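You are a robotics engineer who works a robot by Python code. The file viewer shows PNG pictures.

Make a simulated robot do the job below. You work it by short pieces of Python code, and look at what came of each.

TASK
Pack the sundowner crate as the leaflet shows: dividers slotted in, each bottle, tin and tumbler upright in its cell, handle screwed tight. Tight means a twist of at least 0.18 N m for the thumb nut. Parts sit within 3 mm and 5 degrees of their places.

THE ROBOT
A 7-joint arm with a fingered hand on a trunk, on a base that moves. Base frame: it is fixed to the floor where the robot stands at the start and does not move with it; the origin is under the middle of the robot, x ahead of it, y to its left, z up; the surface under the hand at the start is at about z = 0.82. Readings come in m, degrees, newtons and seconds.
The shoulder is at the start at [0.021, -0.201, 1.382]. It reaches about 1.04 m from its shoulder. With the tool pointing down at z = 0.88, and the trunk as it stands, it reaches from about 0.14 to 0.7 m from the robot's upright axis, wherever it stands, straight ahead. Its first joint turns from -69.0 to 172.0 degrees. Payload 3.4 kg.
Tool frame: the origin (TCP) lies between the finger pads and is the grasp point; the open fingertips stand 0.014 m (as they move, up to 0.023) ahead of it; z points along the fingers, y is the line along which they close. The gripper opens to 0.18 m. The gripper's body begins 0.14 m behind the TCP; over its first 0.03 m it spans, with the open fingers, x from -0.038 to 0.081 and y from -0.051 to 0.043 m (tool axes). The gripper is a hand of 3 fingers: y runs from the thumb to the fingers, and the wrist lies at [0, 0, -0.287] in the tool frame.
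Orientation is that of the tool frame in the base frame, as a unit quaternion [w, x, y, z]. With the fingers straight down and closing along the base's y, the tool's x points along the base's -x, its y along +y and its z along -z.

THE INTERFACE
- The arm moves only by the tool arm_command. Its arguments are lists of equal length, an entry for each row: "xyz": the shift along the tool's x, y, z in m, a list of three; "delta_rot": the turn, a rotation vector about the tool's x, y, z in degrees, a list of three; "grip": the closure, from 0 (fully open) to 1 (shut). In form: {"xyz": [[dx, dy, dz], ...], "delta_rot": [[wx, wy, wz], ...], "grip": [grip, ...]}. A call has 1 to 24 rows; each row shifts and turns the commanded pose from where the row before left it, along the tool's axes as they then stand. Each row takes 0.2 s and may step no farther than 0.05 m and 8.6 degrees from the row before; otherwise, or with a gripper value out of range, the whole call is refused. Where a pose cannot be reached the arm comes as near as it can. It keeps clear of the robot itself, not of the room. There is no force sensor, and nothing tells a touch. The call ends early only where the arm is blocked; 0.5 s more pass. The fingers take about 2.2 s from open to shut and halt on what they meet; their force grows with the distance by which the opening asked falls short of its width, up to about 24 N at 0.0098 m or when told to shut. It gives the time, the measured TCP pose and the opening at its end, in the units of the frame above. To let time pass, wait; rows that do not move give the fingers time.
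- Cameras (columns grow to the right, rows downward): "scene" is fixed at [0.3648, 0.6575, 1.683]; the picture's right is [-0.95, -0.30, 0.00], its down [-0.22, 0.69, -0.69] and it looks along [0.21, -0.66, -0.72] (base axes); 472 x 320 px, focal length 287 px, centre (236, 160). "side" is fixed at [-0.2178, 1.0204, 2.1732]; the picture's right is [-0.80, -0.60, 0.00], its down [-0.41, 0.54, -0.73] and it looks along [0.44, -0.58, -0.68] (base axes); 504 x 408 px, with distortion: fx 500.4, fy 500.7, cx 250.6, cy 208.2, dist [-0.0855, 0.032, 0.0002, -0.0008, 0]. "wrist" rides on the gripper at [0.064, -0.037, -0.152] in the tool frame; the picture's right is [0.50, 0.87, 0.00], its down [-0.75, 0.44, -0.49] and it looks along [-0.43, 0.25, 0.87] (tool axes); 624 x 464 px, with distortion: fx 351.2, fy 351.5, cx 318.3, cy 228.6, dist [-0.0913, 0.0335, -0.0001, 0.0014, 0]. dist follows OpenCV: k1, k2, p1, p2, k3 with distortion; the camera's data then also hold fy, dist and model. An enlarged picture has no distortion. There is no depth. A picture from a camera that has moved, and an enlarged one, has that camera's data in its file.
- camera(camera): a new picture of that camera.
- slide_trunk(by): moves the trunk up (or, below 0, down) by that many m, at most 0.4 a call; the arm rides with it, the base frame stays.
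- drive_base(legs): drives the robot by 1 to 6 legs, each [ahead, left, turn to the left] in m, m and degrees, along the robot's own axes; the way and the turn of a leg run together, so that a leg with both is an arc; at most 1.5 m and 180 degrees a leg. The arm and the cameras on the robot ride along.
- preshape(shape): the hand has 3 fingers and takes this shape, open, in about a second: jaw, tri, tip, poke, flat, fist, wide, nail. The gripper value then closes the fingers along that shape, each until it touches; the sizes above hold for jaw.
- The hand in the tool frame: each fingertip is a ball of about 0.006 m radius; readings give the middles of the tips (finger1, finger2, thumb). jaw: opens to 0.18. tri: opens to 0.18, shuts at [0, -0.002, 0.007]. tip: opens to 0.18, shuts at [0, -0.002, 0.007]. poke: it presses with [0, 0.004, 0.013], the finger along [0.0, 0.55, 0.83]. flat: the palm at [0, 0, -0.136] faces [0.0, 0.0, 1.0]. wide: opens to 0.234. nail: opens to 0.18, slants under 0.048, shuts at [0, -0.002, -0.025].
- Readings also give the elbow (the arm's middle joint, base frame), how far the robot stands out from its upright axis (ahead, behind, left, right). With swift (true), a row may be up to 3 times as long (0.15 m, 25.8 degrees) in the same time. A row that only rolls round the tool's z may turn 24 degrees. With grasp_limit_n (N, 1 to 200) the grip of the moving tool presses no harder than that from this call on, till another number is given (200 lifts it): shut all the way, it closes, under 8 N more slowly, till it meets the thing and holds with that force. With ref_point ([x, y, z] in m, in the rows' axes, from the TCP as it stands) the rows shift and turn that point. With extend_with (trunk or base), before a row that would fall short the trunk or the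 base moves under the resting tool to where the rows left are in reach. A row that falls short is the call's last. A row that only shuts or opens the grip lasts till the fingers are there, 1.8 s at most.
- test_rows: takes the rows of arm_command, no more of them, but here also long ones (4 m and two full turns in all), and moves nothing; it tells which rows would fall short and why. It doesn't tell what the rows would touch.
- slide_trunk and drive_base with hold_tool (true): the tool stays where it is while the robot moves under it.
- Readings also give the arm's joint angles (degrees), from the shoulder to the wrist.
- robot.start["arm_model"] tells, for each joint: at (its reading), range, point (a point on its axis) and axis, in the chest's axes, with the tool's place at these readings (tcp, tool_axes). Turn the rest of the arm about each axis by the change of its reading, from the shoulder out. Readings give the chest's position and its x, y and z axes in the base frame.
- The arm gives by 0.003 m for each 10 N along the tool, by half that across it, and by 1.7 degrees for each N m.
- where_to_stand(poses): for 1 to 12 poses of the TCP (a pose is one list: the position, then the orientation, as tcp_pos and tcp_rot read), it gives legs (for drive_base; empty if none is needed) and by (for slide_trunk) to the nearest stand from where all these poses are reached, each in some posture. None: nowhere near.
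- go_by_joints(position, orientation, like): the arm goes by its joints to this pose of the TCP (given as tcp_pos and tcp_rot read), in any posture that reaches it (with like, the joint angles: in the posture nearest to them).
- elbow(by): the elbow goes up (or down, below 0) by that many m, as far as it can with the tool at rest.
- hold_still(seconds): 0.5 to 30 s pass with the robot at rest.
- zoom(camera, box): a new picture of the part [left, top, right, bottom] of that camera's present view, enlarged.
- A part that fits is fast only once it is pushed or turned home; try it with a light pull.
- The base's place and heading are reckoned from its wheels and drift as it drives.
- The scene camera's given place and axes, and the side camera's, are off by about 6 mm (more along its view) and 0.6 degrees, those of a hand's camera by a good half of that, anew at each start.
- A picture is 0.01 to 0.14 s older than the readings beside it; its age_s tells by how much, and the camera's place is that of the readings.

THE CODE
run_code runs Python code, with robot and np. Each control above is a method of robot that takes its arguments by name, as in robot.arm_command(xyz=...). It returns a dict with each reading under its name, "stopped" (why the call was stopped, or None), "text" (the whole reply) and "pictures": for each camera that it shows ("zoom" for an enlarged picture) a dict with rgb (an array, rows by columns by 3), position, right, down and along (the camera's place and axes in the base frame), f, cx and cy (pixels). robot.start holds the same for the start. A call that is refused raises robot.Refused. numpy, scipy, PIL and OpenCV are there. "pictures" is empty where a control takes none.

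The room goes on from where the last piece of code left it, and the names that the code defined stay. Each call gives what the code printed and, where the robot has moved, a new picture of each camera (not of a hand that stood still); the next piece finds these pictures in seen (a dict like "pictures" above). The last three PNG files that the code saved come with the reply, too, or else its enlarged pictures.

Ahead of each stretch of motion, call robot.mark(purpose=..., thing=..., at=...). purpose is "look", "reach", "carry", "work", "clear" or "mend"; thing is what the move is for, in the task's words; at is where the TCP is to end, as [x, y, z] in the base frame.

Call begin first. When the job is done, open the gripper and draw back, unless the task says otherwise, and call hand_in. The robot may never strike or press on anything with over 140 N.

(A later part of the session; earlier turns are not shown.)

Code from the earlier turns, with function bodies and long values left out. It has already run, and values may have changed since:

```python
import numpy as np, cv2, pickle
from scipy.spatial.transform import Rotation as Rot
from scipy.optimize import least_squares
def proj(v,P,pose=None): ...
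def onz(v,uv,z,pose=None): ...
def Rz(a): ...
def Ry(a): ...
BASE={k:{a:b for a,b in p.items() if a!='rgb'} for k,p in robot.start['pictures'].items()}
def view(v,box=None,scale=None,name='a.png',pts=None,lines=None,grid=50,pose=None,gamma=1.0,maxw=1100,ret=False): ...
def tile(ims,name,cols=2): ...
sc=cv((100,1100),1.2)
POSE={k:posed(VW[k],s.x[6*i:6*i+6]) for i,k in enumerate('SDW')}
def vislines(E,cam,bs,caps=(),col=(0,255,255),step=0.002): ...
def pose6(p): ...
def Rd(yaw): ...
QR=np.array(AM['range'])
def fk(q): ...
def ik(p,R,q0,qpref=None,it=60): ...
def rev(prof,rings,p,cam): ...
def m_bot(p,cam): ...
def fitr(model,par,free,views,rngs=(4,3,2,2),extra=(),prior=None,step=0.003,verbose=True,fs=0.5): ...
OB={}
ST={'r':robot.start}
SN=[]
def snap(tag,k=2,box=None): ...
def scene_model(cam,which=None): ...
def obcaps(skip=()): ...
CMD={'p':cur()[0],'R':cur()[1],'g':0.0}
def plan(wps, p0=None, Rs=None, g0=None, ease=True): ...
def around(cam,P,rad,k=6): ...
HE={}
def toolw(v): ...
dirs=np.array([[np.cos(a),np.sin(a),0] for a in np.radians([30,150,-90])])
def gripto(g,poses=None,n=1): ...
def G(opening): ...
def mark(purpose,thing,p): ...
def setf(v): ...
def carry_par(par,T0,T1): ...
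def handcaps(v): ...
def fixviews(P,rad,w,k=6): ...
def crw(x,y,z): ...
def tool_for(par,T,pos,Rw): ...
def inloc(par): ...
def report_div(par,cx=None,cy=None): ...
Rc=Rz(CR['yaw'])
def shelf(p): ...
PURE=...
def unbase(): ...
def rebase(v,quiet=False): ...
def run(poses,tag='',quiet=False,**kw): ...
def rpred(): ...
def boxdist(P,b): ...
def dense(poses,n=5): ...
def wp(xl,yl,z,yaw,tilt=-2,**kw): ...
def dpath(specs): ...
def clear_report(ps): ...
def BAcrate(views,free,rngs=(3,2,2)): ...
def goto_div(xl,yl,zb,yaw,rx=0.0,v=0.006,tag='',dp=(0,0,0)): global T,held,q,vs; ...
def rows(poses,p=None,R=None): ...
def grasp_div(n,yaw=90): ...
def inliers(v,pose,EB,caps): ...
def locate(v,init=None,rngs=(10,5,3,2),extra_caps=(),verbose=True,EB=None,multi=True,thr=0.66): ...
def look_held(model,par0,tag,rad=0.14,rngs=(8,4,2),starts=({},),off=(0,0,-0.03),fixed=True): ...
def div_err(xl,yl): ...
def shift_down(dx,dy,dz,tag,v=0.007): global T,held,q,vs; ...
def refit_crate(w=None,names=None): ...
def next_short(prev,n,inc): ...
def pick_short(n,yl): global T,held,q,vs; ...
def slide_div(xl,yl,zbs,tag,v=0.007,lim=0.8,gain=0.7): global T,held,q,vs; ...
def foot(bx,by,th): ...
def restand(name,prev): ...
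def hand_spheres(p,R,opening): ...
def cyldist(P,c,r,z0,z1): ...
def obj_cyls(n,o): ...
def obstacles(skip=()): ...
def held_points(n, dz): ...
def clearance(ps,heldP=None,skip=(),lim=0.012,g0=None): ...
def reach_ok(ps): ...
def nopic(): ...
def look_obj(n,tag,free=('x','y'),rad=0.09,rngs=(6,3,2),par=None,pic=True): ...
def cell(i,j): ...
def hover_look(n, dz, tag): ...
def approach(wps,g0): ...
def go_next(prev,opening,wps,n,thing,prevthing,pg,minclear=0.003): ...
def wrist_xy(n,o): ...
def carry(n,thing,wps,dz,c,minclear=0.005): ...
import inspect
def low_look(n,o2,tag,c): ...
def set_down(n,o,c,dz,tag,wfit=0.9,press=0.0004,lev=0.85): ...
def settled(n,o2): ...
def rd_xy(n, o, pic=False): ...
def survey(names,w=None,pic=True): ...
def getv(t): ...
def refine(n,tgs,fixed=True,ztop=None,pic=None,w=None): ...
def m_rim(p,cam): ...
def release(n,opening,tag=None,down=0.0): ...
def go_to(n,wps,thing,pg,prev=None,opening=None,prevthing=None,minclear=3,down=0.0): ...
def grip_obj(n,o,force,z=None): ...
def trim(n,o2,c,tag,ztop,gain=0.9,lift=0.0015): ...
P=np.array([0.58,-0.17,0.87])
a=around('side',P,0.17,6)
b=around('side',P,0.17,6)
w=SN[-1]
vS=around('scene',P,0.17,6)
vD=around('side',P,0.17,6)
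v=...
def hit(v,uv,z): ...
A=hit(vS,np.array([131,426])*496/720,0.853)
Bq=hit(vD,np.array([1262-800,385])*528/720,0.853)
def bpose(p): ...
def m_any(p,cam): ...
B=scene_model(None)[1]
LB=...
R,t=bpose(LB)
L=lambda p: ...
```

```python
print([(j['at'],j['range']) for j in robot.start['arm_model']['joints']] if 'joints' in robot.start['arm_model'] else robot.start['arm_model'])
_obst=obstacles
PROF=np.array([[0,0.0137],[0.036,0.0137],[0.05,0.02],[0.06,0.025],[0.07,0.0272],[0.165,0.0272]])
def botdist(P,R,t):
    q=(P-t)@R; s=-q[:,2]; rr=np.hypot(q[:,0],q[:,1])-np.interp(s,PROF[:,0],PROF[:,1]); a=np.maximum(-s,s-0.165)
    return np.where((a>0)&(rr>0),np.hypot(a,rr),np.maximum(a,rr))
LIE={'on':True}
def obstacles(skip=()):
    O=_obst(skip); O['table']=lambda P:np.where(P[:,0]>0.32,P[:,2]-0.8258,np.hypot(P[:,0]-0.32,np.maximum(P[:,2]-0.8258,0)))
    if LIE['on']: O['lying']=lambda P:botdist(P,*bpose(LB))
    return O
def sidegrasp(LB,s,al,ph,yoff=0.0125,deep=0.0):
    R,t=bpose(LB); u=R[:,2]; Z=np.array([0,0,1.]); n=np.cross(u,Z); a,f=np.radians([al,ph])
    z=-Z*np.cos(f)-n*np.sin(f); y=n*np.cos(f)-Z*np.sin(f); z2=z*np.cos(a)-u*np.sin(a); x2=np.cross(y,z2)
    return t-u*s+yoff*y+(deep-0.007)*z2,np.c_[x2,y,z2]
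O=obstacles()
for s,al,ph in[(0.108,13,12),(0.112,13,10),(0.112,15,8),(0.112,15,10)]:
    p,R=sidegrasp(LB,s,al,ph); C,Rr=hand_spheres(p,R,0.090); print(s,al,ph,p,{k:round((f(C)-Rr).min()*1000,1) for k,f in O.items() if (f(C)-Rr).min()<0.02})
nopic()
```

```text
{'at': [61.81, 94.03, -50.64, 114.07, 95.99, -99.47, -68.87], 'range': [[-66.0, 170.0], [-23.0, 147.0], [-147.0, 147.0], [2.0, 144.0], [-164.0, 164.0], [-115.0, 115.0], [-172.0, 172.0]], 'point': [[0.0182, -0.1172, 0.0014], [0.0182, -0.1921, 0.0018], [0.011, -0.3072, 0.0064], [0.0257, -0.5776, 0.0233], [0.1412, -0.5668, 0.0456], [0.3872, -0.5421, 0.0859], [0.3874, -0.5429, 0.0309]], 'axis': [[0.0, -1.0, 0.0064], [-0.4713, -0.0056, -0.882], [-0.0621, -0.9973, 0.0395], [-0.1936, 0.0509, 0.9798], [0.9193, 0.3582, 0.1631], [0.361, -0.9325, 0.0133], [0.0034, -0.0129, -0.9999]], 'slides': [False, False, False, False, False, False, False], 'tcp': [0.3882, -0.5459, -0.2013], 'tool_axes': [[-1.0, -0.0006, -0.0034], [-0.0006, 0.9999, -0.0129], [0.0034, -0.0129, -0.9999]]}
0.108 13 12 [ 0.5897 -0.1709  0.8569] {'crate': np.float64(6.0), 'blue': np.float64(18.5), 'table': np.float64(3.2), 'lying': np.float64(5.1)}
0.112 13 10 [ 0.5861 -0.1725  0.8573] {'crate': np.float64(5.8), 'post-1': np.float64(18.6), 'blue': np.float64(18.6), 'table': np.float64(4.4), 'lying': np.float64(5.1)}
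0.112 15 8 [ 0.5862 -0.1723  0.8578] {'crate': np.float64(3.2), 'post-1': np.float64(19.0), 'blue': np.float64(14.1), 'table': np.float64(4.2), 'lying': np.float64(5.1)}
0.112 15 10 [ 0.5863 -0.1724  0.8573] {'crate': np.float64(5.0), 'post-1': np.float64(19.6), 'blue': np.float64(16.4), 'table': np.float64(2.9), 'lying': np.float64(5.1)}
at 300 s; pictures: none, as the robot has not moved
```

```python
unbase()
pg,Rg=sidegrasp(LB,0.113,13,11,deep=-0.001); Rb_,tb_=bpose(LB); u=Rb_[:,2]; Z=np.array([0,0,1.]); nn=np.cross(u,Z)
foot=tb_-u*0.165
def slerp(Ra,Rb,t): return Ra@Rot.from_rotvec(Rot.from_matrix(Ra.T@Rb).as_rotvec()*t).as_matrix()
def standpose(spot,gam):
    Q=Rz(gam)@Rot.from_rotvec(nn*np.pi/2).as_matrix(); assert (Q@u)[2]>0.99
    return np.array([spot[0],spot[1],0.8258])+Q@(pg-foot),Q@Rg
def tochest(p,R):
    r=ST['r']; Ac=np.array(r['chest axes']).T; c0=np.array(r['chest position']); Rw,tw=HE['W'][ST['stand']]
    pb=Rw.T@(p-HE['C']-tw)+HE['C']; return Ac.T@(pb-c0),Ac.T@Rw.T@R
def ikpath(ps,q=None,every=1):
    q=np.array(q if q is not None else ST['r']['joint angles'],float); out=[]
    for p,R,_ in ps:
        q,e=ik(*tochest(p,R),q,it=14); out.append((q.copy(),e))
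    return out
pre=pg-Rg[:,2]*0.075
for spot,gam in [((0.66,-0.26),0),((0.66,-0.26),-20),((0.68,-0.27),-37),((0.70,-0.22),10)]:
    pf,Rf=standpose(spot,gam)
    way=[(np.array([0.52,-0.12,1.11]),Rd(-120),0.5),(pre,Rg,0.5),(pg,Rg,0.5),(pg+[0.015,-0.03,0.08],Rg,0.5),(pf+[0,0,0.07],Rf,0.5),(pf,Rf,0.5)]
    print(spot,gam,'final',pf,'approach',Rf[:,2]); print('   ',robot.test_rows(**rows(way))['text'][:500].replace('\n',' | '))
    D=dense(way,8); res=ikpath(D)
    for k in (7,15,23,31,33,35,37,39,47): print('      ',k,res[k][0].round(0),round(res[k][1],4))
```

```text
(0.66, -0.26) 0 final [ 0.6615 -0.2747  0.8796] approach [ 0.7718  0.5947 -0.225 ]
    every row is in reach | fingertips at the last pose, as now bent (base frame): [[0.662, -0.261, 0.877], [0.672, -0.272, 0.89], [0.673, -0.275, 0.875]]
       7 [ 91.  60. -90. 130.  91. -90. 120.] 0.0
       15 [ 76.  53. -95.  92.  97. -80. 118.] 0.0
       23 [ 67.  51. -93.  90.  92. -75. 118.] 0.0
       31 [ 72.  57. -88.  94.  95. -83. 117.] 0.0
       33 [ 66.  73. -87. 113.  79. -60. 120.] 0.0
       35 [ 53.  84. -88. 120.  51. -30. 131.] 0.0
       37 [-25.  73. -12. 100. -62.   5. 219.] 0.0
       39 [-21.  29.  15.  88. -57.  31. 173.] 0.0
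       47 [-17.  25.  12.  77. -50.  35. 158.] 0.0
(0.66, -0.26) -20 final [ 0.6564 -0.2743  0.8796] approach [ 0.9287  0.2949 -0.225 ]
    every row is in reach | fingertips at the last pose, as now bent (base frame): [[0.662, -0.26, 0.877], [0.667, -0.274, 0.89], [0.667, -0.276, 0.875]]
       7 [ 91.  60. -90. 130.  91. -90. 120.] 0.0
       15 [ 76.  53. -95.  92.  97. -80. 118.] 0.0
       23 [ 67.  51. -93.  90.  92. -75. 118.] 0.0
       31 [ 72.  57. -88.  94.  95. -83. 117.] 0.0
       33 [ 66.  72. -88. 115.  73. -62. 129.] 0.0
       35 [ 52.  82. -90. 123.  32. -40. 154.] 0.0
       37 [ 33.  84. -87. 113. -35. -32. 210.] 0.0
       39 [ 24.  76. -84.  99. -69. -52. 239.] 0.0
       47 [ 18.  68. -80.  87. -76. -52. 244.] 0.0
(0.68, -0.27) -37 final [ 0.6723 -0.2826  0.8796] approach [ 0.9743  0.0105 -0.225 ]
    every row is in reach | fingertips at the last pose, as now bent (base frame): [[0.681, -0.269, 0.877], [0.683, -0.284, 0.891], [0.681, -0.286, 0.875]]
       7 [ 91.  60. -90. 130.  91. -90. 120.] 0.0
       15 [ 76.  53. -95.  92.  97. -80. 118.] 0.0
       23 [ 67.  51. -93.  90.  92. -75. 118.] 0.0
       31 [ 72.  57. -88.  94.  95. -83. 117.] 0.0
       33 [ 67.  71. -90. 115.  70. -64. 136.] 0.0
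       35 [ 53.  79. -91. 124.  27. -50. 165.] 0.0
       37 [ 38.  78. -90. 118. -21. -53. 202.] 0.0
       39 [ 27.  69. -88. 103. -48. -69. 224.] 0.0
       47 [ 19.  61. -81.  91. -54. -66. 229.] 0.0
(0.7, -0.22) 10 final [ 0.704  -0.2342  0.8796] approach [ 0.6568  0.7197 -0.225 ]
    every row is in reach | fingertips at the last pose, as now bent (base frame): [[0.703, -0.221, 0.877], [0.714, -0.23, 0.891], [0.715, -0.233, 0.875]]
       7 [ 91.  60. -90. 130.  91. -90. 120.] 0.0
       15 [ 76.  53. -95.  92.  97. -80. 118.] 0.0
       23 [ 67.  51. -93.  90.  92. -75. 118.] 0.0
       31 [ 72.  57. -88.  94.  95. -83. 117.] 0.0
       33 [ 66.  70. -86. 109.  83. -61. 115.] 0.0
       35 [ 55.  80. -86. 115.  66. -31. 115.] 0.0
       37 [  4.  77. -45. 105.  17.  -0. 143.] 0.0
       39 [-10.  57. -22.  88.   9.  22. 129.] 0.0
       47 [ -4.  51. -30.  76.   9.  29. 125.] 0.0
at 305 s; pictures: scene, wrist, side
```

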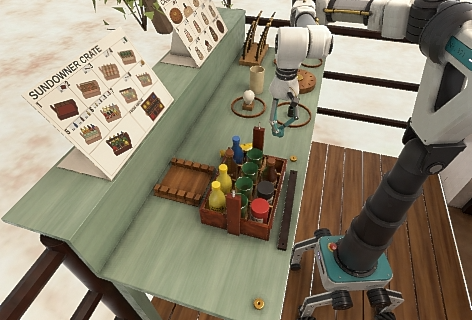

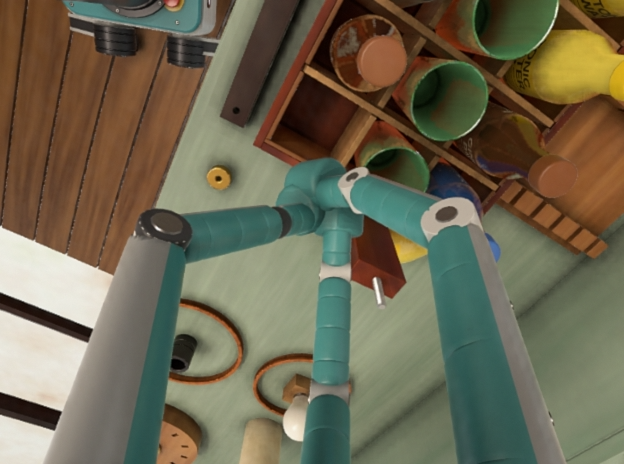

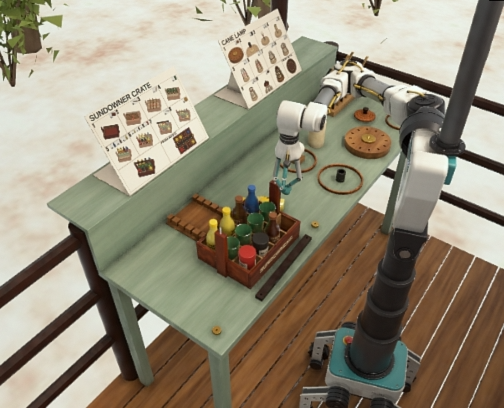

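```python
def tri2(us,ud):
    a=dict(BASE['scene']); b=dict(BASE['side'])
    f=lambda x:np.r_[proj(a,x[None],POSE['S'])[0]-us,proj(b,x[None],POSE['D'])[0]-ud]
    s=least_squares(f,[0.5,-0.5,0.9]); return s.x,np.abs(s.fun).max()
for nme,us,ud in [('socket',(292,108),(341,171)),('cup',(257,70),(318,120)),('disc',(297,75),(367,138)),('canes',(273,13),(366,60)),('bulb',(249,95),(298,149))]: print(nme,*tri2(us,ud))
def ikmin(p,R,q):
    q=np.array(q,float)
    for k in range(8):
        P,RR,pts,axs=fk(q); e=np.r_[p-P,0.3*Rot.from_matrix(R@RR.T).as_rotvec()]; J=np.r_[np.cross(axs,P-pts).T,0.3*axs.T]
        q=q+np.degrees(J.T@np.linalg.solve(J@J.T+1e-5*np.eye(6),e))
    return q
def armpts(q):
    r=ST['r']; Ac=np.array(r['chest axes']).T; return np.array(r['chest position'])+fk(q)[2]@Ac.T
q0=np.array([70,50,-82,97,86,-88,118.])
for spot,gam in [((0.70,-0.22),0),((0.70,-0.22),10),((0.70,-0.22),20),((0.70,-0.20),30),((0.74,-0.22),10),((0.66,-0.24),10),((0.66,-0.24),20)]:
    pf,Rf=standpose(spot,gam); p1=pg+[0.015,-0.03,0.08]; q=q0.copy()
    for k in range(5): q=ikmin(*tochest(p1,Rg),q)
    Qs=[q]
    for t in np.linspace(0,1,31)[1:]: Qs.append(ikmin(*tochest(p1+(pf+[0,0,0.07]-p1)*t,slerp(Rg,Rf,t)),Qs[-1]))
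    for t in np.linspace(0,1,5)[1:]: Qs.append(ikmin(*tochest(pf+[0,0,0.07*(1-t)],Rf),Qs[-1]))
    Qs=np.array(Qs); a=armpts(Qs[-1]); print(spot,gam,'start',Qs[0].round(0),'end',Qs[-1].round(0),'maxstep',np.abs(np.diff(Qs,axis=0)).max(0).round(1),'J7max',Qs[:,6].max().round(0),'elbow',a[3].round(2),'wrist',a[5].round(2))
nopic()
```

```text
socket [ 0.45   -0.4868  0.8684] 0.3789072046471915
cup [ 0.668  -0.6503  0.9442] 0.5821374360592415
disc [ 0.4685 -0.751   0.8849] 1.1113600062999467
canes [ 0.69   -1.1154  1.0502] 1.3119761661963594
bulb [ 0.6583 -0.4771  0.899 ] 0.8320948243186876
(0.7, -0.22) 0 start [ 66.  57. -81.  94.  92. -86. 118.] end [-11.  29.   1.  75. -41.  27. 154.] maxstep [12.9  5.7 14.3  3.6 15.7  4.3 12.9] J7max 190.0 elbow [ 0.14 -0.44  1.05] wrist [ 0.49 -0.4   0.94]
(0.7, -0.22) 10 start [ 66.  57. -81.  94.  92. -86. 118.] end [ -4.  50. -28.  75.   5.  29. 127.] maxstep [14.3  3.1 14.8  3.5 13.8  5.1 10.5] J7max 148.0 elbow [ 0.22 -0.52  1.12] wrist [ 0.52 -0.44  0.94]
(0.7, -0.22) 20 start [ 66.  57. -81.  94.  92. -86. 118.] end [ 11.  57. -30.  66. 164. -43. -25.] maxstep [ 7.1  2.5  8.3  3.6 14.9  4.2 16.7] J7max 118.0 elbow [ 0.28 -0.52  1.17] wrist [ 0.56 -0.47  0.94]
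(0.7, -0.2) 30 start [ 66.  57. -81.  94.  92. -86. 118.] end [ 23.  54. -39.  55. 159. -56. -23.] maxstep [ 3.4  2.6  4.   4.3  8.1  4.  10.1] J7max 118.0 elbow [ 0.32 -0.49  1.17] wrist [ 0.61 -0.47  0.94]
(0.74, -0.22) 10 start [ 66.  57. -81.  94.  92. -86. 118.] end [ 10.  55. -49.  71.  27.  31. 116.] maxstep [9.1 2.1 9.4 3.8 8.  4.8 5.1] J7max 129.0 elbow [ 0.27 -0.51  1.15] wrist [ 0.56 -0.44  0.94]
(0.66, -0.24) 10 start [ 66.  57. -81.  94.  92. -86. 118.] end [-14.  44. -13.  77. -13.  33. 138.] maxstep [26.4  4.  27.5  4.7 22.7  6.5 19.6] J7max 170.0 elbow [ 0.16 -0.51  1.1 ] wrist [ 0.48 -0.46  0.94]
(0.66, -0.24) 20 start [ 66.  57. -81.  94.  92. -86. 118.] end [ 12.  64. -44.  68. 185. -44. -39.] maxstep [ 6.8  2.4  7.9  4.2 21.   4.4 22. ] J7max 118.0 elbow [ 0.28 -0.55  1.21] wrist [ 0.52 -0.49  0.94]
at 305 s; pictures: none, as the robot has not moved
```

```python
LAMP=[((0.45,-0.487),0.022,0.875),((0.66,-0.48),0.032,0.927),((0.668,-0.65),0.045,0.95),((0.47,-0.75),0.085,0.895)]
def armclear(q):
    a=armpts(q); Ac=np.array(ST['r']['chest axes']).T; Rt=Ac@fk(q)[1]; pt=np.array(ST['r']['chest position'])+Ac@fk(q)[0]
    P=np.array([a[3]+(a[5]-a[3])*t for t in np.linspace(0,1,8)]+[pt-Rt[:,2]*s for s in(0.15,0.19,0.23)]); rad=np.array([0.075]+[0.06]*6+[0.08]+[0.05]*3)
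    out={'table':(P[:,2]-rad-0.8258).min(),'lamp':min((cyldist(P,c,r,0.8,z)-rad).min() for c,r,z in LAMP)}
    for k in('crate','post-1','blue','wall'): out[k]=(O[k](P)-rad).min()
    return {k:round(float(v)*1000) for k,v in out.items()}
def iknear(p,R,qs,W=np.array([1,1,1,1,0.7,0.3,0.7])):
    def f(q):
        P,RR,_,_=fk(q); return np.r_[(p-P)*1e4,Rot.from_matrix(R@RR.T).as_rotvec()*3e3,(q-qs)*W*0.02]
    q0_=qs.copy(); q0_[5]=30; q0_[0]-=30
    return least_squares(f,q0_,bounds=(QR[:,0]+8,QR[:,1]-8)).x
p1=pg+[0.02,-0.03,0.10]; qs=q0.copy()
for k in range(5): qs=ikmin(*tochest(p1,Rg),qs)
print(qs.round(0))
for spot in[(0.73,-0.17),(0.76,-0.19),(0.76,-0.15)]:
  for gam in(-5,5,15):
    pf,Rf=standpose(spot,gam); qe=iknear(*tochest(pf+[0,0,0.06],Rf),qs); ql=qe.copy()
    for t in np.linspace(0,1,5)[1:]: ql=ikmin(*tochest(pf+[0,0,0.06*(1-t)],Rf),ql)
    print(spot,gam,qe.round(0),ql.round(0),armclear(ql),armpts(ql)[3].round(2))
nopic()
```

```text
[ 68.  57. -80.  94.  93. -88. 118.]
(0.73, -0.17) -5 [ 52.  68. -98. 105. 121.  39.  45.] [ 47.  62. -99.  95. 114.  43.  52.] {'table': 34, 'lamp': 73, 'crate': 106, 'post-1': 110, 'blue': 122, 'wall': 209} [ 0.36 -0.5   1.24]
(0.73, -0.17) 5 [ 47.  69. -95.  99.  97.  32.  64.] [ 43.  62. -97.  89.  91.  37.  71.] {'table': 34, 'lamp': 56, 'crate': 125, 'post-1': 136, 'blue': 144, 'wall': 191} [ 0.35 -0.51  1.23]
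(0.73, -0.17) 15 [ 47.  68. -97.  89.  66.  33.  92.] [  44.   61. -100.   78.   65.   40.   94.] {'table': 34, 'lamp': 6, 'crate': 142, 'post-1': 160, 'blue': 164, 'wall': 169} [ 0.36 -0.5   1.22]
(0.76, -0.19) -5 [ 52.  68. -97.  99. 117.  36.  51.] [ 46.  61. -98.  89. 109.  40.  58.] {'table': 34, 'lamp': 68, 'crate': 126, 'post-1': 142, 'blue': 146, 'wall': 179} [ 0.36 -0.5   1.23]
(0.76, -0.19) 5 [ 47.  68. -93.  93.  89.  30.  74.] [ 43.  61. -96.  82.  83.  36.  80.] {'table': 34, 'lamp': 21, 'crate': 146, 'post-1': 168, 'blue': 170, 'wall': 161} [ 0.36 -0.5   1.23]
(0.76, -0.19) 15 [ 49.  66. -99.  81.  60.  36. 102.] [  45.   58. -102.   69.   60.   43.  103.] {'table': 34, 'lamp': -29, 'crate': 165, 'post-1': 193, 'blue': 192, 'wall': 139} [ 0.37 -0.49  1.22]
(0.76, -0.15) -5 [ 54.  65. -98. 100. 124.  37.  44.] [ 49.  58. -99.  90. 115.  40.  52.] {'table': 34, 'lamp': 100, 'crate': 86, 'post-1': 108, 'blue': 107, 'wall': 179} [ 0.38 -0.48  1.23]
(0.76, -0.15) 5 [ 49.  66. -93.  95.  98.  29.  65.] [ 45.  59. -95.  84.  90.  34.  72.] {'table': 34, 'lamp': 50, 'crate': 106, 'post-1': 135, 'blue': 131, 'wall': 161} [ 0.37 -0.49  1.22]
(0.76, -0.15) 15 [ 49.  64. -97.  84.  65.  32.  95.] [  46.   56. -100.   72.   63.   39.   98.] {'table': 34, 'lamp': 2, 'crate': 126, 'post-1': 161, 'blue': 154, 'wall': 139} [ 0.37 -0.48  1.21]
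at 305 s; pictures: none, as the robot has not moved
```

```python
unbase(); pre=pg-Rg[:,2]*0.06
wps=[dict(p=[0.48,-0.085,1.11],R=slerp(CMD['R'],Rg,0.15),g=G(0.05),v=0.025,b=0.02),dict(p=[0.60,-0.19,1.10],R=slerp(CMD['R'],Rg,0.65),g=G(0.09),b=0.04),dict(p=pg-Rg[:,2]*0.14+[0,-0.01,0],R=Rg,b=0.02),dict(p=pre,v=0.025)]
ps=plan(wps); res=clearance(ps); ok=reach_ok(ps)
if ok and min([v[0] for v in res.values()]+[99])>8:
    mark('mend','yellow bottle',pg); r=run(ps,'prelying')
    w=snap('prelying',2); locate(w,init=rpred(),thr=0.6); rebase(w)
    vs=fixviews(np.array([0.6,-0.15,0.86]),0.12,w)+[w]
    w['caps']=w['fcaps']+obcaps()
    L1=fitr(m_any,LB,['x','y','yaw'],[(v,v['pose'],v['caps']) for v in vs],rngs=(8,4,2),extra=scene_model(None)[1],prior={'x':0.02,'y':0.02,'yaw':10})
    tile([view(v,[300,50,1100,800] if v is w else None,ret=True,gamma=0.8,grid=0,pose=v['pose'],lines=vislines(m_any(L1,v['pose'][1]),v['pose'][1],[],[],step=0.001),maxw=600) for v in vs],'a.png',3)
```

```text
rows 14 clearance mm (row): {}
t 311.1 tcp(world) [ 0.6029 -0.179   0.9165] yaw/tilt (-151.85, [-16.19, 3.62]) open 0.0896 stopped None
  q [65.7, 53.0, -81.8, 93.1, 90.5, -84.8, 119.9] tips [[0.0439, 0.0263, 0.008], [-0.0434, 0.0251, 0.0075], [0.0, -0.0514, 0.0072]] chest z 1.3831
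  rows 14 read-commanded mm [ 0.38 -1.89  1.08] deg [-0.05 -0.13  0.28]
  wrist fit score 0.65 of 259
  tool (vision) [ 0.6055 -0.1794  0.9186] (-151.6, [-15.63, 3.38]) minus commanded: mm [ 2.93 -2.31  3.12] deg [-0.23 -0.73  0.53]
   [(44, 0.57), (17, 0.78), (65, 0.4)] {'x': 0.679, 'y': -0.1113, 'yaw': 27.3502}
at 311 s; pictures: scene, wrist, side, a.png
```

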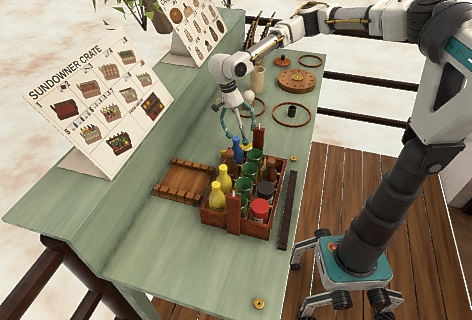

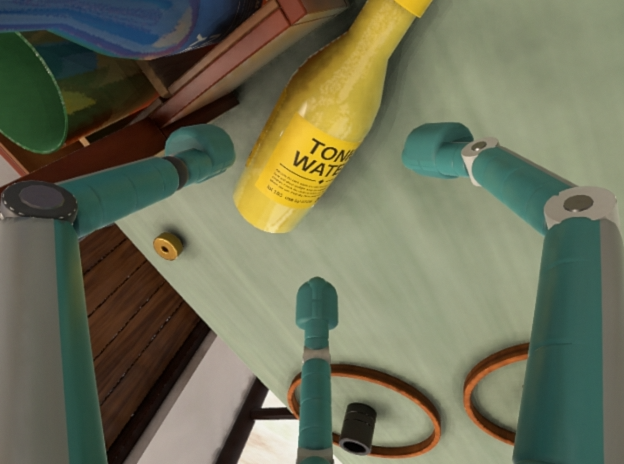

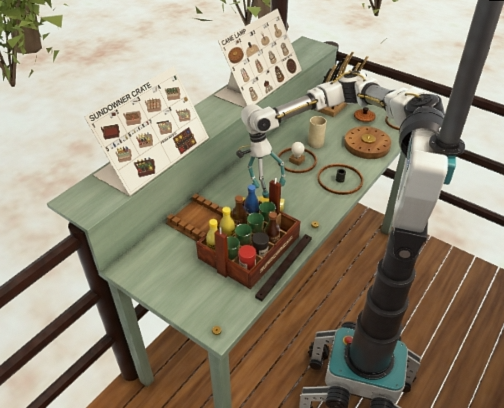

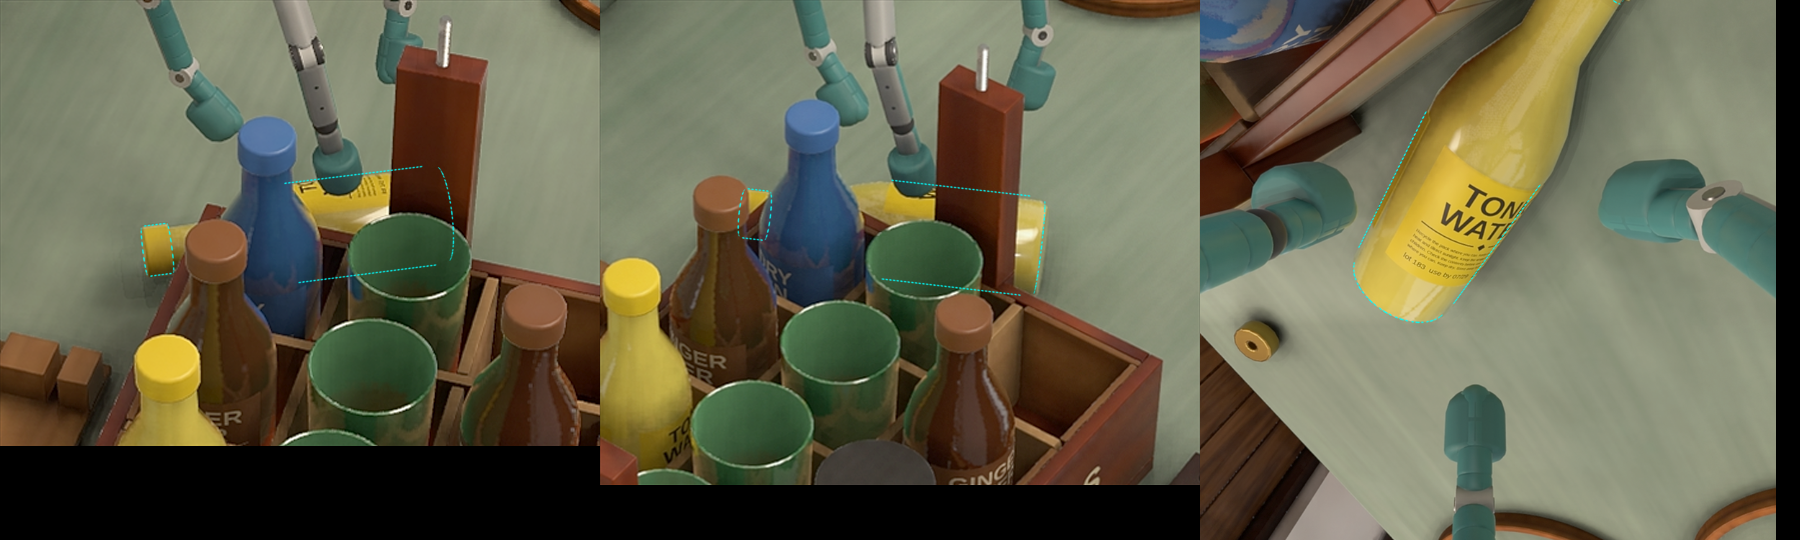

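```python
w['pose']=rpred(); setf(w); w['caps']=w['fcaps']+obcaps()
L2=fitr(m_any,LB,['x','y','yaw'],[(w,w['pose'],w['caps'])],rngs=(8,4,2),extra=scene_model(None)[1],prior={'x':0.02,'y':0.02,'yaw':10})
for Lx in(LB,L1,L2): print(sidegrasp(Lx,0.113,13,11,deep=-0.001)[0],Lx['yaw'])
print(toolw(w)[0],PURE['p'])
view(w,[300,0,1100,800],gamma=0.8,grid=0,pose=w['pose'],lines=vislines(m_any(L2,w['pose'][1]),w['pose'][1],[],[],step=0.001)+vislines(scene_model(None)[0],w['pose'][1],scene_model(None)[1],w['caps'],step=0.002),maxw=900)
```

```text
[(69, 0.4)] {'x': 0.6782, 'y': -0.1108, 'yaw': 26.8892}
[ 0.5855 -0.1731  0.8581] 26.615801386028576
[ 0.5865 -0.1746  0.8581] 27.350156094706268
[ 0.5852 -0.1733  0.8581] 26.889237227834656
[ 0.6029 -0.179   0.9165] [ 0.6025 -0.1771  0.9154]
at 311 s; pictures: a.png
```

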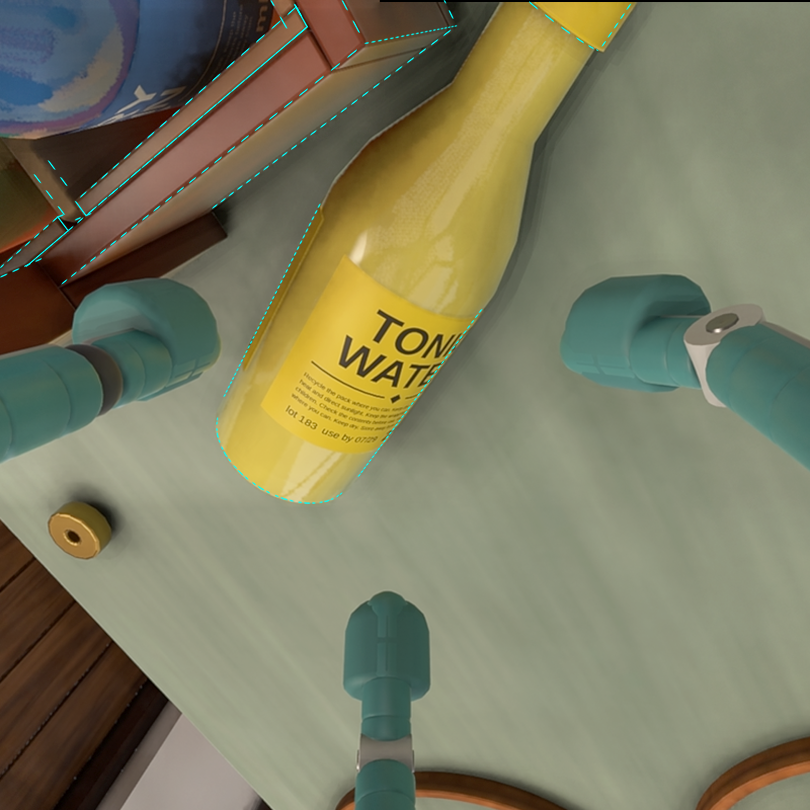

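```python
LB=L2; p_,R_=toolw(w); CMD.update(p=(p_+PURE['p'])/2,R=PURE['R'].copy())
pg,Rg=sidegrasp(LB,0.115,13,11,deep=-0.0005)
ps=plan([dict(p=pg,R=Rg,v=0.013)]); res=clearance(ps); ok=reach_ok(ps)
assert ok and min([v[0] for v in res.values()]+[99])>2.5
ps+=gripto(G(0.056),ps)
mark('mend','yellow bottle',pg); r=run(ps,'griplying',grasp_limit_n=18)
w=snap('griplying',2); w['pose']=rpred(); setf(w); w['caps']=w['fcaps']+obcaps()
L3=fitr(m_any,LB,['x','y','z','yaw','ry'],[(v,v['pose'],v['caps']) for v in fixviews(np.array([0.6,-0.15,0.86]),0.12,w)+[w]],rngs=(8,4,2),extra=scene_model(None)[1],prior={'x':0.02,'y':0.02,'z':0.003,'yaw':10,'ry':2})
view(w,[300,0,1100,800],gamma=0.8,grid=0,pose=w['pose'],lines=vislines(m_any(L3,w['pose'][1]),w['pose'][1],[],[],step=0.001),maxw=800)
```

```text
rows 6 clearance mm (row): {'hand-crate': (8.5, 5), 'hand-table': (4.3, 5), 'hand-lying': (4.9, 4)}
t 314.0 tcp(world) [ 0.5848 -0.1744  0.8585] yaw/tilt (-151.88, [-16.04, 3.54]) open 0.0599 stopped None
  q [60.6, 51.4, -83.1, 91.9, 86.9, -79.6, 120.1] tips [[0.0215, 0.0188, 0.0068], [-0.0197, 0.0169, 0.0049], [-0.0002, -0.0418, 0.0071]] chest z 1.3831
  rows 7 read-commanded mm [ 1.74 -1.13  1.49] deg [-0.14 -0.28 -0.01]
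   [(47, 0.39), (19, 0.95), (44, 0.35)] {'x': 0.6796, 'y': -0.1126, 'z': 0.8527, 'yaw': 26.2816, 'ry': 89.9487}
at 314 s; pictures: scene, wrist, side, a.png
```

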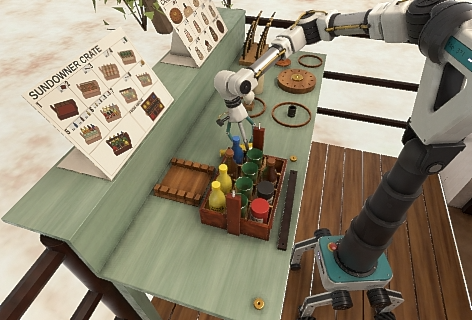

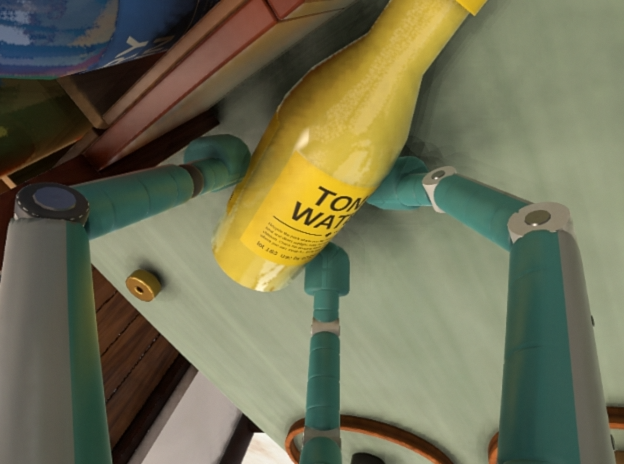

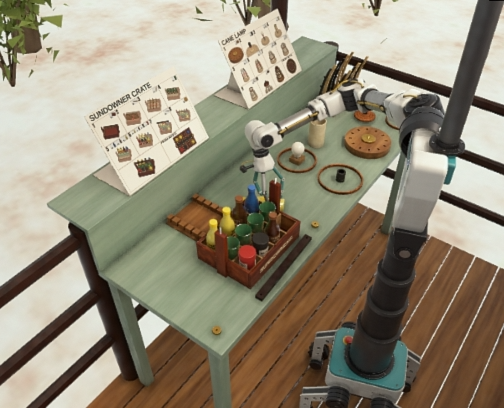

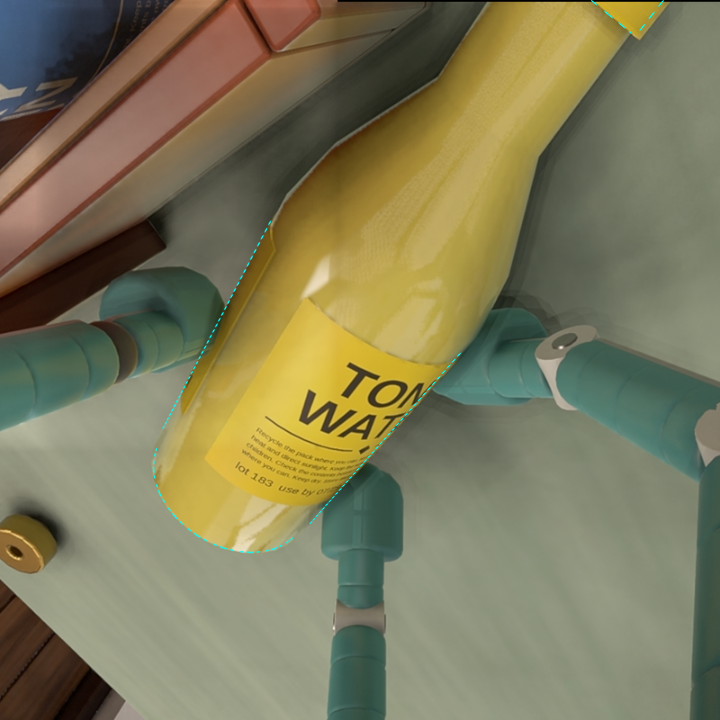

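```python
p_,R_=toolw(w); Rb_,tb_=bpose(L3); TB=(R_.T@Rb_,R_.T@(tb_-p_))   # bottle in the tool frame
def bottle_at(p,R): return R@TB[0],p+R@TB[1]
def topar(R,t):
    u=R[:,2]; return {**LB,'x':t[0],'y':t[1],'z':t[2],'yaw':float(np.degrees(np.arctan2(u[1],u[0]))),'ry':float(np.degrees(np.arccos(u[2])))}
unbase(); p0=CMD['p'].copy()
ps=plan([dict(p=p0+[0.002,-0.005,0.015],v=0.008,b=0.005),dict(p=p0+[0.012,-0.022,0.05],v=0.016)])
mark('mend','yellow bottle',ps[-1][0]); r=run(ps,'liftlying')
w=snap('liftlying',2); w['pose']=rpred(); setf(w); w['caps']=w['fcaps']
L4=topar(*bottle_at(*toolw(w)))
L5=fitr(m_any,L4,['x','y','z','yaw','ry'],[(v,v['pose'],v['caps']) for v in fixviews(np.array([0.62,-0.17,0.9]),0.12,w)+[w]],rngs=(8,4,2),extra=scene_model(None)[1],prior={'x':0.005,'y':0.005,'z':0.005,'yaw':3,'ry':3})
print({k:round(L4[k],4) for k in('x','y','z','yaw','ry')})
view(w,[300,0,1100,800],gamma=0.8,grid=0,pose=w['pose'],lines=vislines(m_any(L4,w['pose'][1]),w['pose'][1],[],[],step=0.001),maxw=800)
```

```text
t 315.6 tcp(world) [ 0.5956 -0.1964  0.9076] yaw/tilt (-151.88, [-16.07, 3.65]) open 0.0617 stopped None
  q [65.0, 55.4, -82.5, 94.8, 90.3, -83.6, 119.2] tips [[0.024, 0.0165, 0.0061], [-0.0223, 0.016, 0.0057], [-0.0003, -0.0434, 0.0067]] chest z 1.3819
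  rows 6 read-commanded mm [ 0.53 -1.16  0.59] deg [-0.03 -0.26 -0.03]
   [(67, 0.46), (63, 0.35), (37, 0.43)] {'x': 0.6892, 'y': -0.1309, 'z': 0.9034, 'yaw': 27.2088, 'ry': 88.9183}
{'x': np.float64(0.6904), 'y': np.float64(-0.1346), 'z': np.float64(0.9019), 'yaw': 26.2658, 'ry': 89.9238}
at 316 s; pictures: scene, wrist, side, a.png
```

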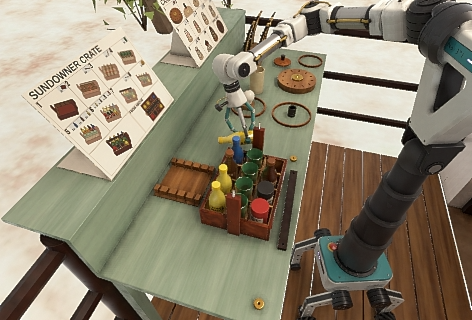

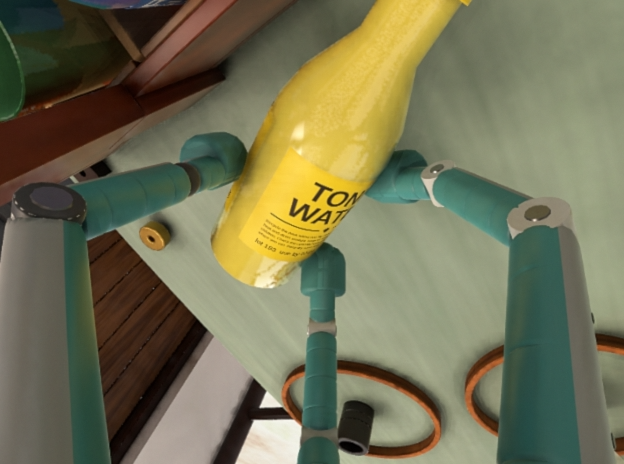

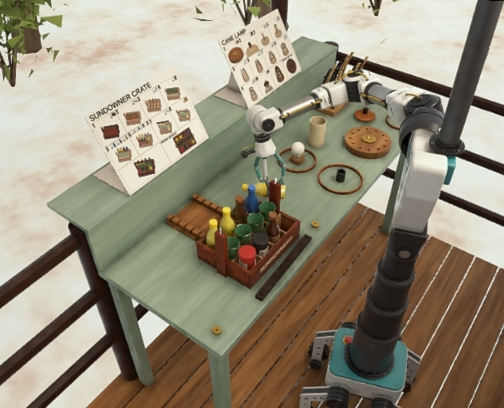

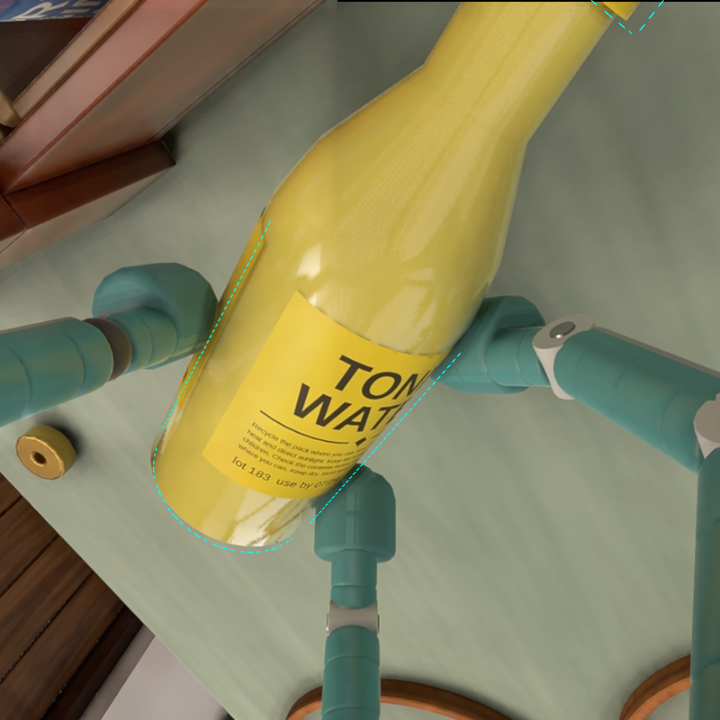

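```python
p_,R_=toolw(w); Rb_,tb_=bpose(L5); TB=(R_.T@Rb_,R_.T@(tb_-p_))
LIE['on']=False; O=obstacles()
HPb=np.array([TB[1]+TB[0]@np.array([np.interp(s,PROF[:,0],PROF[:,1])*np.cos(a),np.interp(s,PROF[:,0],PROF[:,1])*np.sin(a),-s]) for s in np.linspace(0,0.165,12) for a in np.linspace(0,2*np.pi,13)[:-1]])
def upright(spot,az,h):
    # tool pose that holds the bottle upright, foot h above the table, fingers pointing along azimuth az
    u=TB[0][:,2]; a=np.array([0,0,1.]); a=a-u*(a@u); a/=np.linalg.norm(a); A=np.c_[a,np.cross(u,a),u]
    R=Rz(az)@A.T; return np.array([spot[0],spot[1],0.8258+h])-R@(TB[1]-u*0.165),R
def fromchest(p,R):
    r=ST['r']; Ac=np.array(r['chest axes']).T; c0=np.array(r['chest position']); Rw,tw=HE['W'][ST['stand']]
    return Rw@(c0+Ac@p-HE['C'])+HE['C']+tw,Rw@Ac@R
def jointpath(pe,Re,qe,lift,N=60):
    qa=np.array(ST['r']['joint angles']); pa,Ra=CMD['p'].copy(),CMD['R'].copy(); out=[]; Qs=[]
    for t in np.linspace(0,1,N+1):
        p=pa+(pe-pa)*t+np.array([0,0,lift])*np.sin(np.pi*t); ql=qa+(qe-qa)*t; pc=tochest(p,Ra)[0]
        q4=least_squares(lambda x:np.r_[(fk(np.r_[x,ql[4:]])[0]-pc)*1e4,(x-ql[:4])*0.05],ql[:4]).x; q=np.r_[q4,ql[4:]]
        out.append((p,fromchest(*fk(q)[:2])[1])); Qs.append(q)
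    Ea=Rot.from_matrix(Ra@out[0][1].T).as_rotvec(); Ee=Rot.from_matrix(Re@out[-1][1].T).as_rotvec()
    return [(p,Rot.from_rotvec(Ea*(1-t)+Ee*t).as_matrix()@R) for (p,R),t in zip(out,np.linspace(0,1,N+1))],np.array(Qs)
def resample(path,g,v=0.04,wmax=6.0):
    c=np.r_[0,np.cumsum([max(np.linalg.norm(b[0]-a[0])/v,np.degrees(Rot.from_matrix(a[1].T@b[1]).magnitude())/wmax) for a,b in zip(path[:-1],path[1:])])]
    m=int(np.ceil(c[-1]+1.4)); wts=np.ones(m); wts[0]=wts[-1]=0.4; wts[1]=wts[-2]=0.9; out=[]
    for x in np.cumsum(wts)/wts.sum()*c[-1]:
        U=np.interp(x,c,np.arange(len(c))); i=min(int(U),len(c)-2); t=U-i
        out.append((path[i][0]+(path[i+1][0]-path[i][0])*t,slerp(path[i][1],path[i+1][1],t),g))
    return out
unbase(); spot=(0.73,-0.17)
pe,Re=upright(spot,41,0.025); qe=iknear(*tochest(pe,Re),np.array(ST['r']['joint angles'])); print(pe,Re[:,2],qe.round(0))
path,Qs=jointpath(pe,Re,qe,0.03); print(Qs[::10].round(0)); print([armclear(q) for q in Qs[30::15]])
ps=resample(path,CMD['g'],wmax=5.5); ST['heldopen']=0.062; res=clearance(ps,HPb); print(reach_ok(ps))
q=np.array(ST['r']['joint angles']); Q2=[]
for p,R,_ in dense(ps,3): q=ikmin(*tochest(p,R),q); Q2.append(q)
print(np.array(Q2)[2::9].round(0),Q2[-1].round(0))
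nopic()
```

```text
[ 0.7323 -0.1866  0.9027] [ 0.733   0.6372 -0.2383] [ 45.  66. -96.  95.  99.  34.  63.]
[[ 65.  55. -83.  94.  90. -84. 119.]
 [ 64.  66. -84. 102.  92. -64. 110.]
 [ 62.  73. -85. 106.  93. -44. 101.]
 [ 58.  77. -87. 107.  94. -25.  91.]
 [ 54.  77. -90. 106.  96.  -5.  82.]
 [ 49.  73. -93. 102.  97.  14.  73.]
 [ 45.  66. -96.  95.  99.  34.  63.]]
[{'table': 165, 'lamp': 154, 'crate': 173, 'post-1': 136, 'blue': 162, 'wall': 193}, {'table': 121, 'lamp': 97, 'crate': 156, 'post-1': 142, 'blue': 160, 'wall': 195}, {'table': 59, 'lamp': 68, 'crate': 127, 'post-1': 133, 'blue': 143, 'wall': 193}]
  rows 19 clearance mm (row): {}
True
[[ 64.  57. -82.  95.  91. -82. 117.]
 [ 60.  65. -78. 101.  91. -67. 109.]
 [ 55.  72. -76. 105.  92. -49. 100.]
 [ 49.  76. -76. 107.  94. -29.  91.]
 [ 42.  76. -76. 106.  97.  -8.  79.]
 [ 27.  71. -66. 101.  94.  10.  69.]
 [ 23.  65. -66.  95.  92.  24.  62.]] [ 23.  65. -66.  95.  92.  24.  62.]
at 316 s; pictures: scene, wrist, side
```

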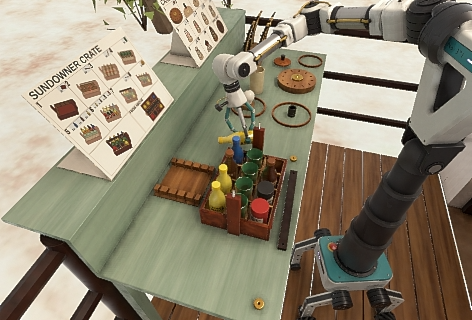

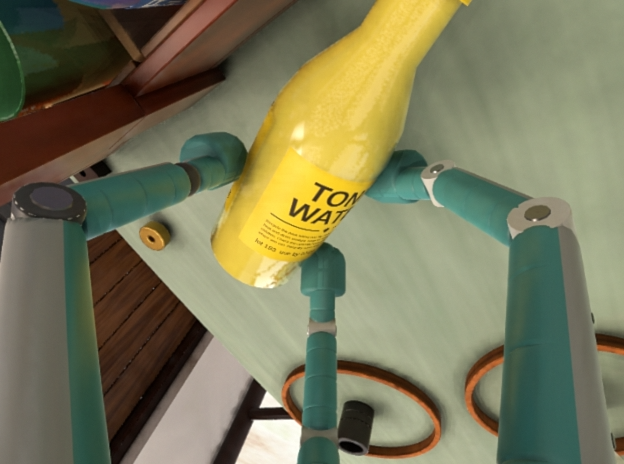

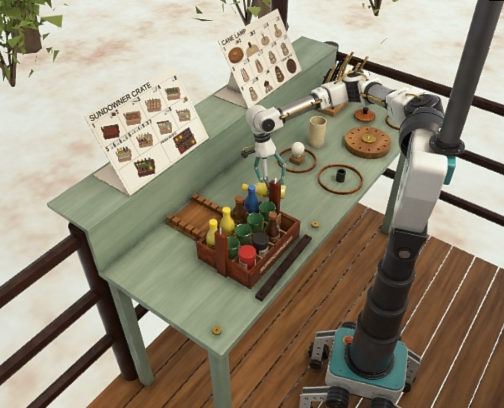

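```python
mark('mend','yellow bottle',pe); r=run(ps,'uprighted'); print(r['elbow'],armclear(np.array(r['joint angles'])))
w=snap('uprighted',2); w['pose']=rpred(); setf(w); w['caps']=w['fcaps']
Rb_,tb_=bottle_at(*toolw(w)); ax=Rb_[:,2]
o=dict(OB['yelB']); o.update(x=tb_[0],y=tb_[1],z=tb_[2],rx=float(np.degrees(-ax[1])),ry=float(np.degrees(ax[0])),H=0.1647)
vs=fixviews(tb_-[0,0,0.08],0.11,w); B=scene_model(None)[1]
o=fitr(m_bot,o,['x','y','z','rx','ry'],[(v,v['pose'],v['caps']) for v in vs],rngs=(14,8,4,2),extra=B,prior={'x':0.02,'y':0.02,'z':0.01,'rx':4,'ry':4})
R,t=pose6(dict(yaw=0,**o)); print('foot',t-R[:,2]*o['H'],'expected top',tb_)
tile([view(v,ret=True,gamma=0.8,grid=0,pose=v['pose'],lines=vislines(m_bot(o,v['pose'][1]),v['pose'][1],B,v['caps'],step=0.001),maxw=700) for v in vs],'a.png',2)
```

```text
t 320.7 tcp(world) [ 0.7342 -0.1872  0.9025] yaw/tilt (-139.67, [42.1, 36.35]) open 0.0618 stopped None
  q [-1.4, 51.5, -18.4, 94.6, 126.4, -5.6, 11.2] tips [[0.0228, 0.0158, 0.0063], [-0.0239, 0.0147, 0.0055], [0.0, -0.0447, 0.0074]] chest z 1.3814
  rows 19 read-commanded mm [ 1.99 -0.61 -0.17] deg [-0.09  0.05 -0.19]
[0.233, -0.52, 1.134] {'table': 62, 'lamp': 75, 'crate': 122, 'post-1': 127, 'blue': 136, 'wall': 197}
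   [(92, 0.21), (92, 0.16)] {'x': 0.7329, 'y': -0.1707, 'z': 1.0157, 'rx': 1.1188, 'ry': 0.2506}
foot [ 0.7322 -0.1675  0.851 ] expected top [ 0.7321 -0.1704  1.0156]
at 321 s; pictures: scene, wrist, side, a.png
```

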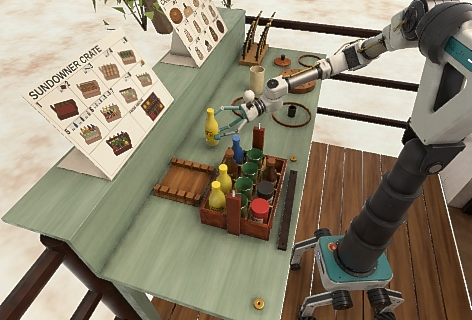

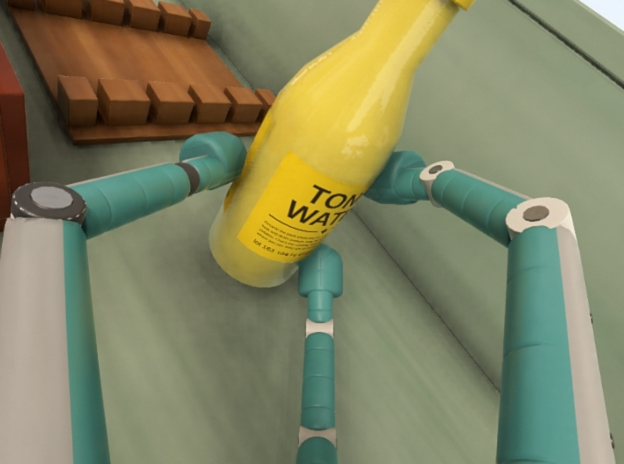

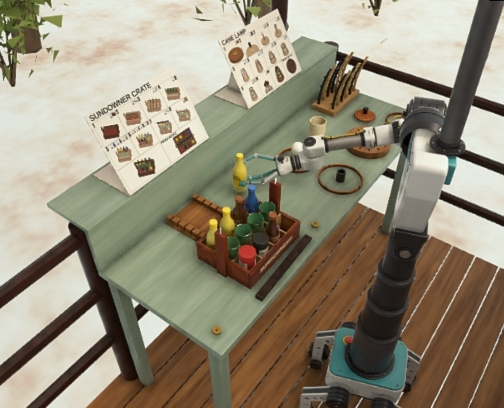

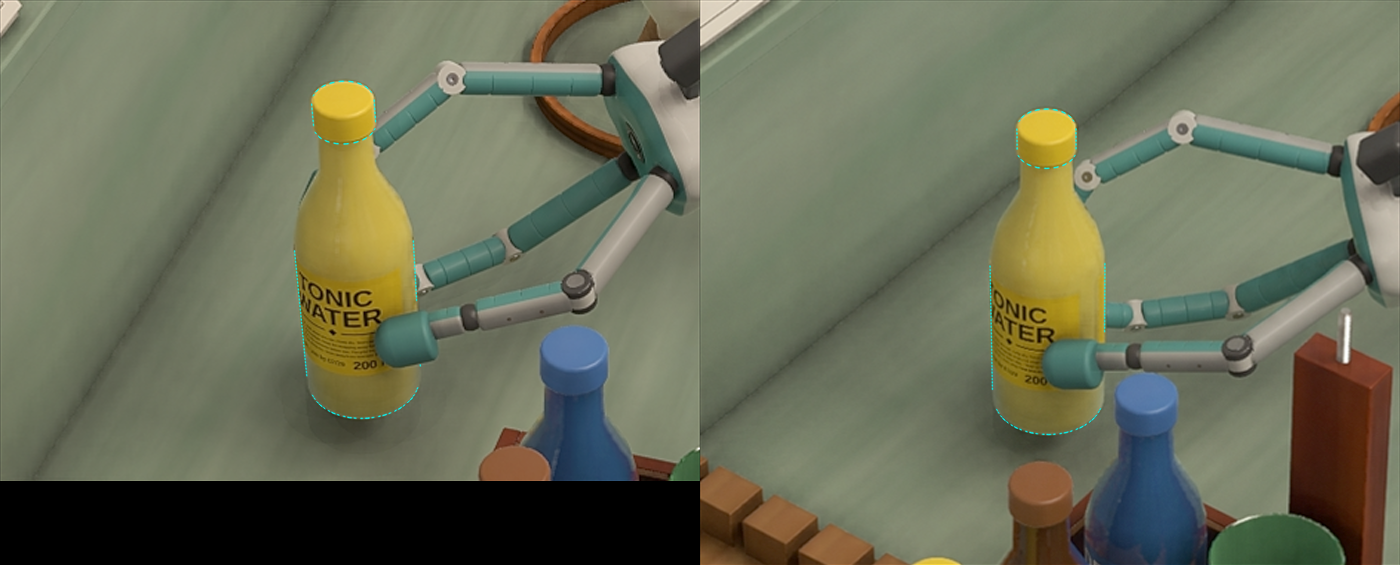

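```python
unbase(); p_,R_=toolw(w); R,t=pose6(dict(yaw=0,**o)); f=t-R[:,2]*o['H']; p0=CMD['p'].copy()
Q=Rot.from_rotvec(np.cross(R[:,2],[0,0,1])).as_matrix(); pe=p0+(Q@(p_-f)-(p_-f))+[0,0,0.9913-o['z']-0.0005]; Rn=Q@CMD['R']
ps=plan([dict(p=pe+[0,0,0.006],R=Rn,v=0.009,b=0.002),dict(p=pe,v=0.004)]); ps+=[ps[-1]]; ps+=gripto(G(0.086),ps)
mark('mend','yellow bottle',pe); r=run(ps,'stood'); print(armclear(np.array(r['joint angles'])))
w=snap('stood',2); w['pose']=rpred(); setf(w); w['caps']=w['fcaps']
o.update(x=f[0],y=f[1],z=0.9913,rx=0.0,ry=0.0); vs=fixviews(np.array([f[0],f[1],0.9]),0.11,w)
o=fitr(m_bot,o,['x','y','z','rx','ry'],[(v,v['pose'],v['caps']) for v in vs],rngs=(14,8,4,2),extra=B,prior={'x':0.02,'y':0.02,'z':0.01,'rx':4,'ry':4})
tile([view(v,ret=True,gamma=0.8,grid=0,pose=v['pose'],lines=vislines(m_bot(o,v['pose'][1]),v['pose'][1],B,v['caps'],step=0.001),maxw=700) for v in vs],'a.png',2)
p_,R_=toolw(w); print('bottle axis in tool frame',R_.T@(np.array([o['x'],o['y'],p_[2]])-p_))
```

```text
t 323.4 tcp(world) [ 0.7335 -0.1847  0.8802] yaw/tilt (-138.85, [42.08, 36.22]) open 0.0852 stopped None
  q [-1.1, 47.4, -16.7, 91.0, 123.9, -8.4, 9.0] tips [[0.0414, 0.0249, 0.0068], [-0.0396, 0.0237, 0.0071], [0.0003, -0.0493, 0.0073]] chest z 1.3816
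  rows 7 read-commanded mm [1.55 0.9  2.02] deg [ 0.09  0.05 -0.05]
{'table': 42, 'lamp': 68, 'crate': 117, 'post-1': 126, 'blue': 135, 'wall': 194}
   [(92, 0.16), (88, 0.19)] {'x': 0.7328, 'y': -0.1669, 'z': 0.9912, 'rx': -0.2184, 'ry': -0.1046}
bottle axis in tool frame [ 0.0028 -0.014   0.0107]
at 323 s; pictures: scene, wrist, side, a.png
```

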